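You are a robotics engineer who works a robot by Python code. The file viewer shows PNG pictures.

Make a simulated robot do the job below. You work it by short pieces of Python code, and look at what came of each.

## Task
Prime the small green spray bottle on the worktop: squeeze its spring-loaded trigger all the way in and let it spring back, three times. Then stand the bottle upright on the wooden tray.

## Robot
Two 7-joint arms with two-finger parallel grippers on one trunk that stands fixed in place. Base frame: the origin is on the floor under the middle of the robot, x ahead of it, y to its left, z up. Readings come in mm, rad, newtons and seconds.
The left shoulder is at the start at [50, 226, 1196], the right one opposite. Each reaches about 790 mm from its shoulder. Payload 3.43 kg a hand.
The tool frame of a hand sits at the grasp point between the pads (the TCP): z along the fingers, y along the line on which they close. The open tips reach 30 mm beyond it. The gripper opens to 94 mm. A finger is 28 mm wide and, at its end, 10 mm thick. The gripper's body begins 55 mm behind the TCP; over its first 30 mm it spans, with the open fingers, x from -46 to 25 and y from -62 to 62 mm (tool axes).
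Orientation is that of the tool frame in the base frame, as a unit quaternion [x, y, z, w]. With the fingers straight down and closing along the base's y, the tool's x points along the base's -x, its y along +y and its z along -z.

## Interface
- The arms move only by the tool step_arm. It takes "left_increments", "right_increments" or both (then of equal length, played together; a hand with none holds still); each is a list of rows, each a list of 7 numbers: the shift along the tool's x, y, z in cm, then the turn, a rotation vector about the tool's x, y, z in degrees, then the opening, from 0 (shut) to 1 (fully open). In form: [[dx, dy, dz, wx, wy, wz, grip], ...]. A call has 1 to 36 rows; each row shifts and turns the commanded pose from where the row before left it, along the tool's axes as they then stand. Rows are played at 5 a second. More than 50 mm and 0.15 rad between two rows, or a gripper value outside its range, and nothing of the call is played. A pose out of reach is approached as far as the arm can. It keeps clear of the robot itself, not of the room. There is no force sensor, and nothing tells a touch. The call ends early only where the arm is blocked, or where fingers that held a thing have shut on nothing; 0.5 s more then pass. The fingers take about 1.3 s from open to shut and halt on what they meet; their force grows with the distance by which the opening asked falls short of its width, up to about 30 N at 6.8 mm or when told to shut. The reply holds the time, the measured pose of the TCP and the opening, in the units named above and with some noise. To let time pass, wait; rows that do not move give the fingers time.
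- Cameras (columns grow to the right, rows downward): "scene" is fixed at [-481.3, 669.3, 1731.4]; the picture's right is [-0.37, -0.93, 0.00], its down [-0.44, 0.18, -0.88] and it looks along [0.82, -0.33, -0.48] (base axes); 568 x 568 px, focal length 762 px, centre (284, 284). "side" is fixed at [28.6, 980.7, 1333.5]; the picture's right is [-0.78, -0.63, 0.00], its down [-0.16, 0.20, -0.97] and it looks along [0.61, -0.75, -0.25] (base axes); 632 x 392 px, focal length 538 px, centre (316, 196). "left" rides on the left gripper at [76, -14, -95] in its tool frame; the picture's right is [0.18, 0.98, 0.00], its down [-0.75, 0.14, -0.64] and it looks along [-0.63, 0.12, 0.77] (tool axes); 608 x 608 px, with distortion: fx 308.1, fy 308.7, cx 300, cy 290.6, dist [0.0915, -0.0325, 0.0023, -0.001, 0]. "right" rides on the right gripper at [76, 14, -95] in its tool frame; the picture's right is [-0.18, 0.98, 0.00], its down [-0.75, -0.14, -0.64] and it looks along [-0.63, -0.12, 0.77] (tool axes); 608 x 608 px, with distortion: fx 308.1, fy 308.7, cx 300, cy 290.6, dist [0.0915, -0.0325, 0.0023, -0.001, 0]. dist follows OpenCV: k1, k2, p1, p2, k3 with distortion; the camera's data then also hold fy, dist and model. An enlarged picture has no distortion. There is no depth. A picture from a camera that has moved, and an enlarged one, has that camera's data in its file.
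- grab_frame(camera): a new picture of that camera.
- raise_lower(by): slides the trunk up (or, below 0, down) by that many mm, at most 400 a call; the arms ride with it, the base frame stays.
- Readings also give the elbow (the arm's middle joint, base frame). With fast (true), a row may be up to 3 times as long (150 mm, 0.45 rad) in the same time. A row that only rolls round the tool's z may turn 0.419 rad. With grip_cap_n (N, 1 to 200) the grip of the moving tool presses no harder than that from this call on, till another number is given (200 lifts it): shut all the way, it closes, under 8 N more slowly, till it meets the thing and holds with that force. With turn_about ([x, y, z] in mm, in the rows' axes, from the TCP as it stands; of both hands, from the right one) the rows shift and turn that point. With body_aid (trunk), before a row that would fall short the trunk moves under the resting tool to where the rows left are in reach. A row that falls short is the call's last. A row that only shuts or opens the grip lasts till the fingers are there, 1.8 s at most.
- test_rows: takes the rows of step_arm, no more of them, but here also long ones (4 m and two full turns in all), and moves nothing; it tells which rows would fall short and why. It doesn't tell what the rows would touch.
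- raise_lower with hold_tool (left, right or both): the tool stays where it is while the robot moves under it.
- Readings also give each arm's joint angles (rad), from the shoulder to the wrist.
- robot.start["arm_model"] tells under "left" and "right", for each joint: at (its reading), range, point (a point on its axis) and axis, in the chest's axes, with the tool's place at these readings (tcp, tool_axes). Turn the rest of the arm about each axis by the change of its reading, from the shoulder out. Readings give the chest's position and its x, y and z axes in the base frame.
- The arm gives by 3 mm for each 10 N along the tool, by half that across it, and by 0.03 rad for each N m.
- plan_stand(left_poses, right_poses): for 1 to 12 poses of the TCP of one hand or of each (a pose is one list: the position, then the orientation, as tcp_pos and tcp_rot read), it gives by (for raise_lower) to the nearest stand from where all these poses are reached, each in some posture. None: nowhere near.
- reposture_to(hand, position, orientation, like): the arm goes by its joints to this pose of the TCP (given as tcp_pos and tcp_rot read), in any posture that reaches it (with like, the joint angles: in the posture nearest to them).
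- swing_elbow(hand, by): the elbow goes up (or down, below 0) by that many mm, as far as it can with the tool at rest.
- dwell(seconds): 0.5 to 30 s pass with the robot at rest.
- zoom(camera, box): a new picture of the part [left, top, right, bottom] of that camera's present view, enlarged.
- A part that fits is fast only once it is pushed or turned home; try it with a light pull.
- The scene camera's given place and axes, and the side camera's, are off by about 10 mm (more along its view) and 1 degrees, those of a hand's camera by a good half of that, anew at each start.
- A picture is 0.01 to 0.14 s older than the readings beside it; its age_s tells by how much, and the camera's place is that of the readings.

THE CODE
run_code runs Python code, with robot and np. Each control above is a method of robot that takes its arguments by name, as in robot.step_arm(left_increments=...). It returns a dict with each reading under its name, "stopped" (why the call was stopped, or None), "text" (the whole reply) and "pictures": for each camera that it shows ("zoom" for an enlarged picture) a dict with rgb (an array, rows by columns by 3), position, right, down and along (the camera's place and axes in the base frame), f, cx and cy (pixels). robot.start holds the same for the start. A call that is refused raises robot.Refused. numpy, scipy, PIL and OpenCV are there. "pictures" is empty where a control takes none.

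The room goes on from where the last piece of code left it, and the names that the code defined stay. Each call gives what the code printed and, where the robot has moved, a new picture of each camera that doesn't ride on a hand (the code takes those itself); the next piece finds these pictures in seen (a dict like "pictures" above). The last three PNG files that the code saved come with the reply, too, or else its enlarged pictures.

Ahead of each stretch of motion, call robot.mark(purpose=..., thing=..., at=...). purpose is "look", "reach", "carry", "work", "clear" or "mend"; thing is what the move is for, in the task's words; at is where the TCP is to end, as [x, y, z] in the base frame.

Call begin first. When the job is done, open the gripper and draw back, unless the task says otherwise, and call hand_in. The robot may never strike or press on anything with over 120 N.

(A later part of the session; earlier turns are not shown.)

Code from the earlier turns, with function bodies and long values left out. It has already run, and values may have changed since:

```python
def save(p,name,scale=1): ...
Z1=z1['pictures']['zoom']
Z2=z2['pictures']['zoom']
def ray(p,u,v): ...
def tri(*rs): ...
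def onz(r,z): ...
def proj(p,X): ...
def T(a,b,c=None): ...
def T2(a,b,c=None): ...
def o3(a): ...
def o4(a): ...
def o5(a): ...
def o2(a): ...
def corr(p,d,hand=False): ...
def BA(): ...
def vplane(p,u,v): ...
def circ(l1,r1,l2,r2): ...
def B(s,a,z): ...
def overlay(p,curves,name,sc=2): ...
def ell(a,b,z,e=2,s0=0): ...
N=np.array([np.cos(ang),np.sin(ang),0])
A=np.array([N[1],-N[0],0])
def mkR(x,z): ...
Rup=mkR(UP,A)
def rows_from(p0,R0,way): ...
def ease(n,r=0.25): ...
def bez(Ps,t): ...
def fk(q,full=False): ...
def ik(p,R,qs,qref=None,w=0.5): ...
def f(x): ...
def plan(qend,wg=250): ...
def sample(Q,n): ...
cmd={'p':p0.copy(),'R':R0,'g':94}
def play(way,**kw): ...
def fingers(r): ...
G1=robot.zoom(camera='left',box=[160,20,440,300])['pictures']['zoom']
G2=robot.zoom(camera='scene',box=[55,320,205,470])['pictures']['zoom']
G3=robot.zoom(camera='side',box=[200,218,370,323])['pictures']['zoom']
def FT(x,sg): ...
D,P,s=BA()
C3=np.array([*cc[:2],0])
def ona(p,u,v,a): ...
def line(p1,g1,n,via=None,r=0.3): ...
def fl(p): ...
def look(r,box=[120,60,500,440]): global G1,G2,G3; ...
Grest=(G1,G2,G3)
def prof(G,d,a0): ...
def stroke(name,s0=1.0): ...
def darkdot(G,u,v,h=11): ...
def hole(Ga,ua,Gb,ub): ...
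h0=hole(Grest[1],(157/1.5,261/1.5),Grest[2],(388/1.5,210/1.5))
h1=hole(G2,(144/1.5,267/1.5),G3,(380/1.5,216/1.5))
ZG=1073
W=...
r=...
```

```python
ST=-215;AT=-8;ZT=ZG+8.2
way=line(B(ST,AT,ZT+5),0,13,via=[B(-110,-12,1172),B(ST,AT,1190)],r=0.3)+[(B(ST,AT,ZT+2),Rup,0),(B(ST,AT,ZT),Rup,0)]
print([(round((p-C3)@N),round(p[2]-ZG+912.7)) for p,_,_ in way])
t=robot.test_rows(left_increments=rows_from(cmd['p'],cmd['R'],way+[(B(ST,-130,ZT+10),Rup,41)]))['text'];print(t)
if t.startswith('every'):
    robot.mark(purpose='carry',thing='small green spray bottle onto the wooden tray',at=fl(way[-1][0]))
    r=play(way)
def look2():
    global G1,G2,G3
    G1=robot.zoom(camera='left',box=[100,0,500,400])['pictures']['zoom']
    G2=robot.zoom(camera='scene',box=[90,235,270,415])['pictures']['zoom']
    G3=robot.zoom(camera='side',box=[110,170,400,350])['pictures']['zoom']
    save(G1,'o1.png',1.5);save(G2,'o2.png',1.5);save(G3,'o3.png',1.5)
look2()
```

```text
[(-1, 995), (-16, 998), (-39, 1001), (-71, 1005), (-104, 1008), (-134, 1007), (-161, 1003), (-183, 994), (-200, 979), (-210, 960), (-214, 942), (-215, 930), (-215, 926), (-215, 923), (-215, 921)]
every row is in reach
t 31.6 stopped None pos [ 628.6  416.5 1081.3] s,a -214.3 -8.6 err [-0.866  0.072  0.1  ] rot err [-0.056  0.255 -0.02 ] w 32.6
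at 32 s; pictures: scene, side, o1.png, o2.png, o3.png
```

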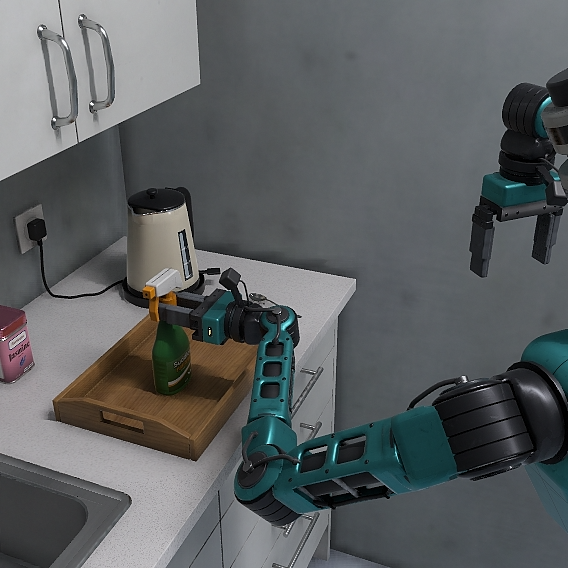

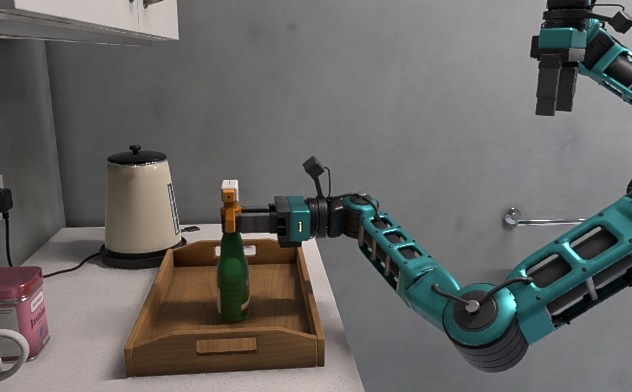

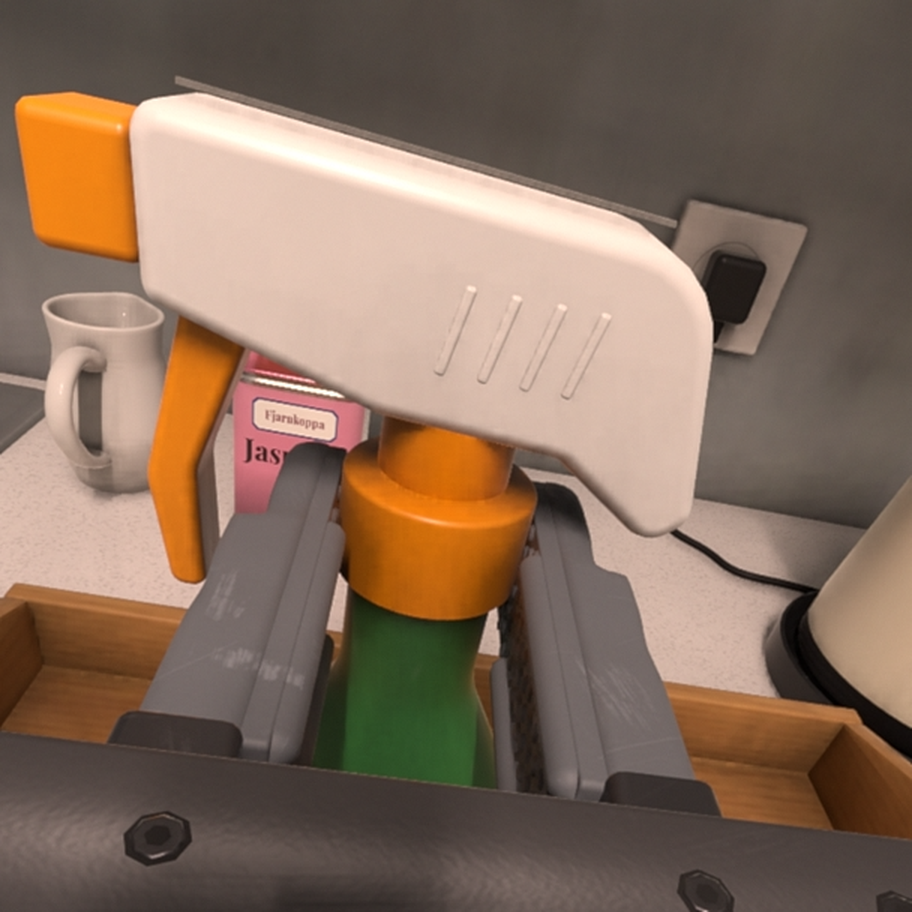

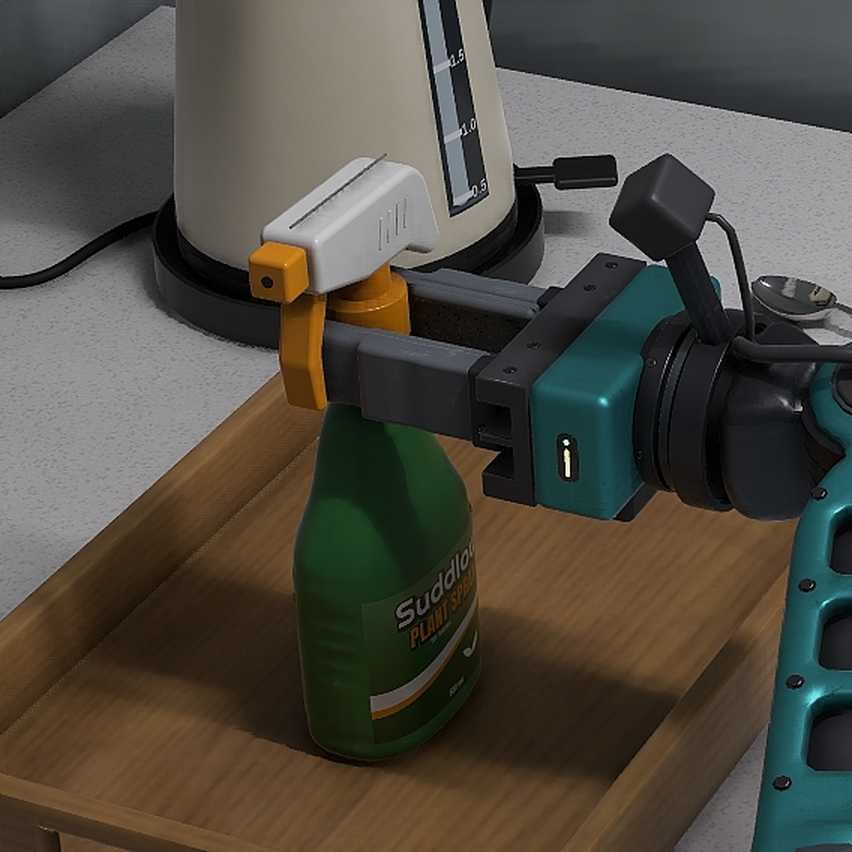

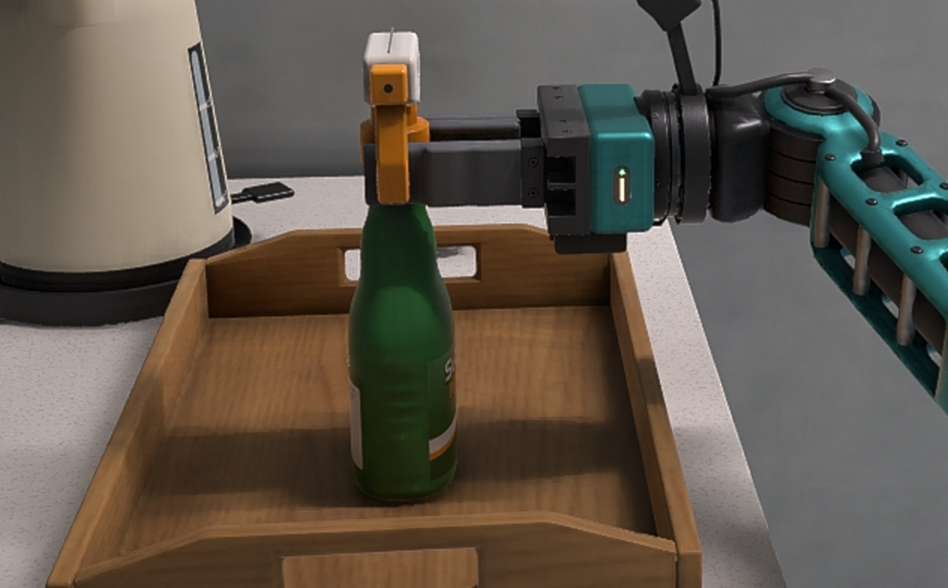

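```python
z=ZT-1
W=[(AT,z,26),(AT,z,33),(AT,z,40),(AT,z,40),(AT,z,40),(AT-7,z,40),(AT-22,z,40),(AT-44,z,40),(AT-70,z+3,55),(AT-95,z+8,75),(AT-114,z+13,94),(AT-122,z+15,94)]
way=[(B(ST,a_,z_),Rup,w_) for a_,z_,w_ in W]
robot.mark(purpose='clear',thing='small green spray bottle',at=fl(way[-1][0]))
r=play(way);look2()
```

```text
t 34.3 stopped None pos [ 544.3  326.2 1094.3] s,a -216.6 -132.1 err [-0.265 -2.617 -0.9  ] rot err [-0.131  0.075 -0.032] w 93.6
at 34 s; pictures: scene, side, o1.png, o2.png, o3.png
```

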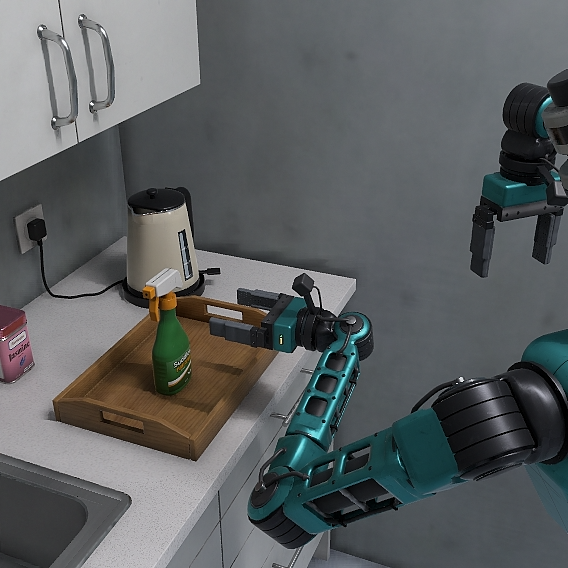

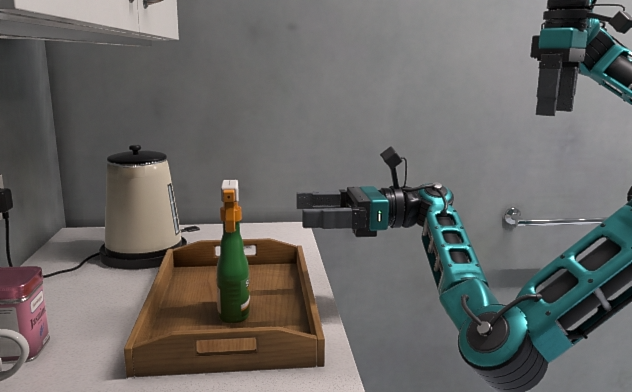

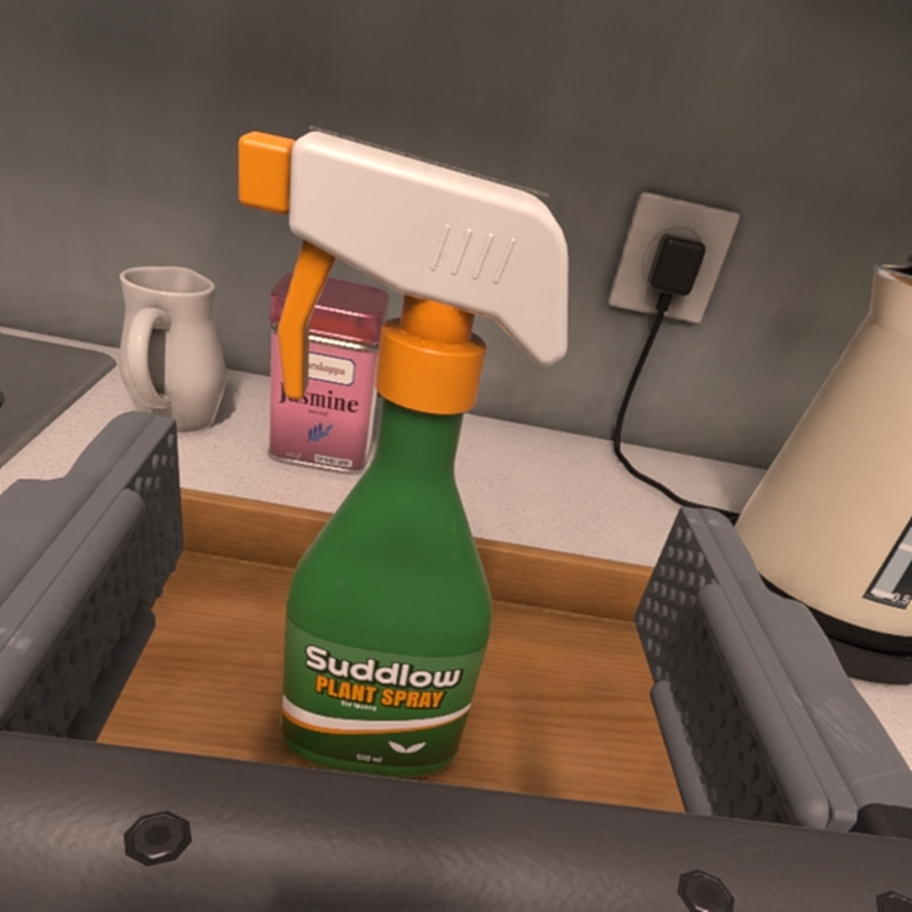

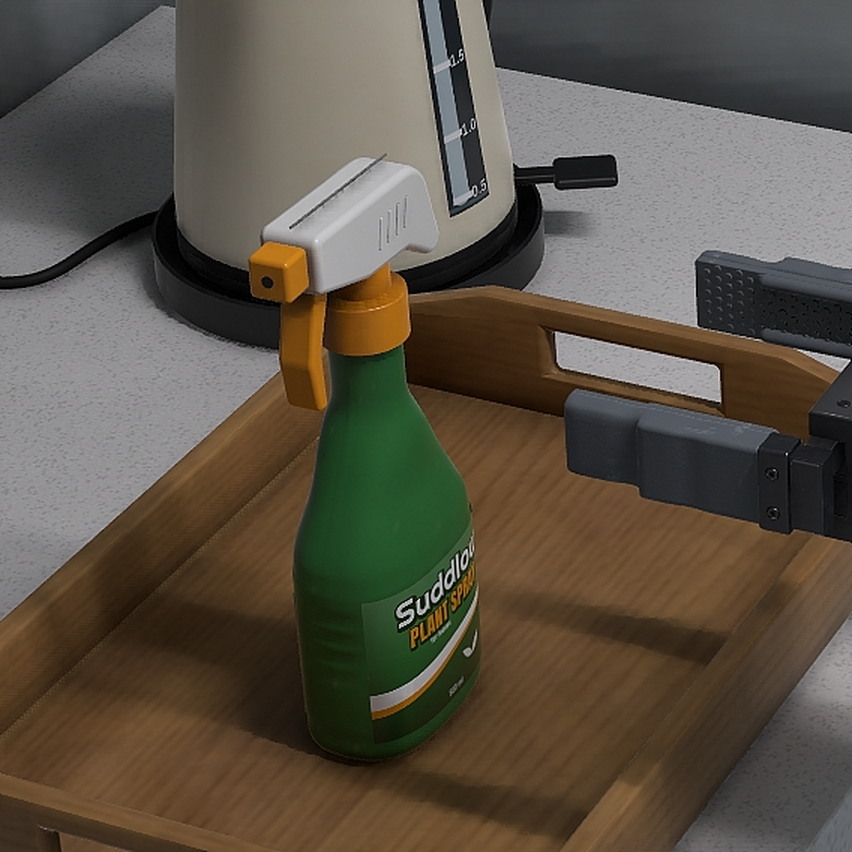

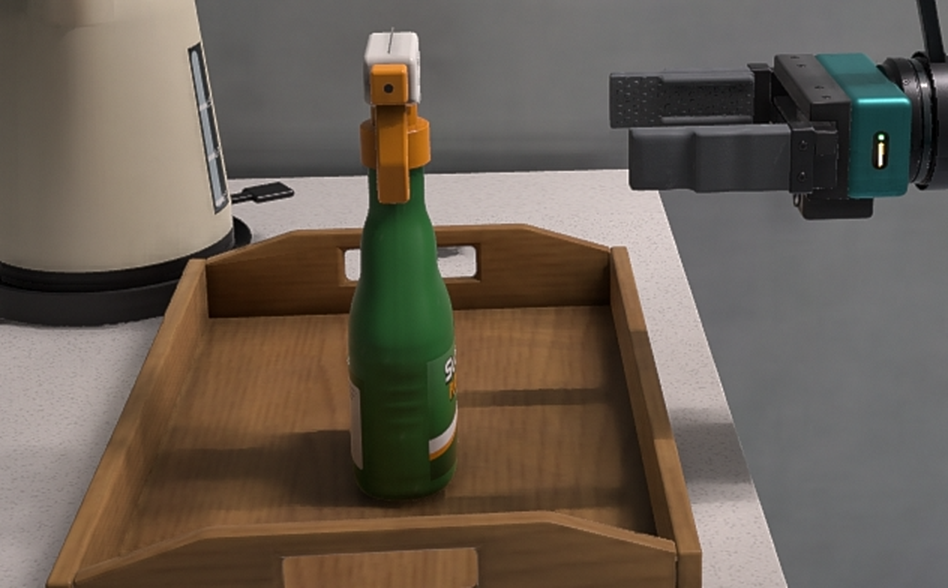

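Request:
hand_in()

```text
Handed in.
```

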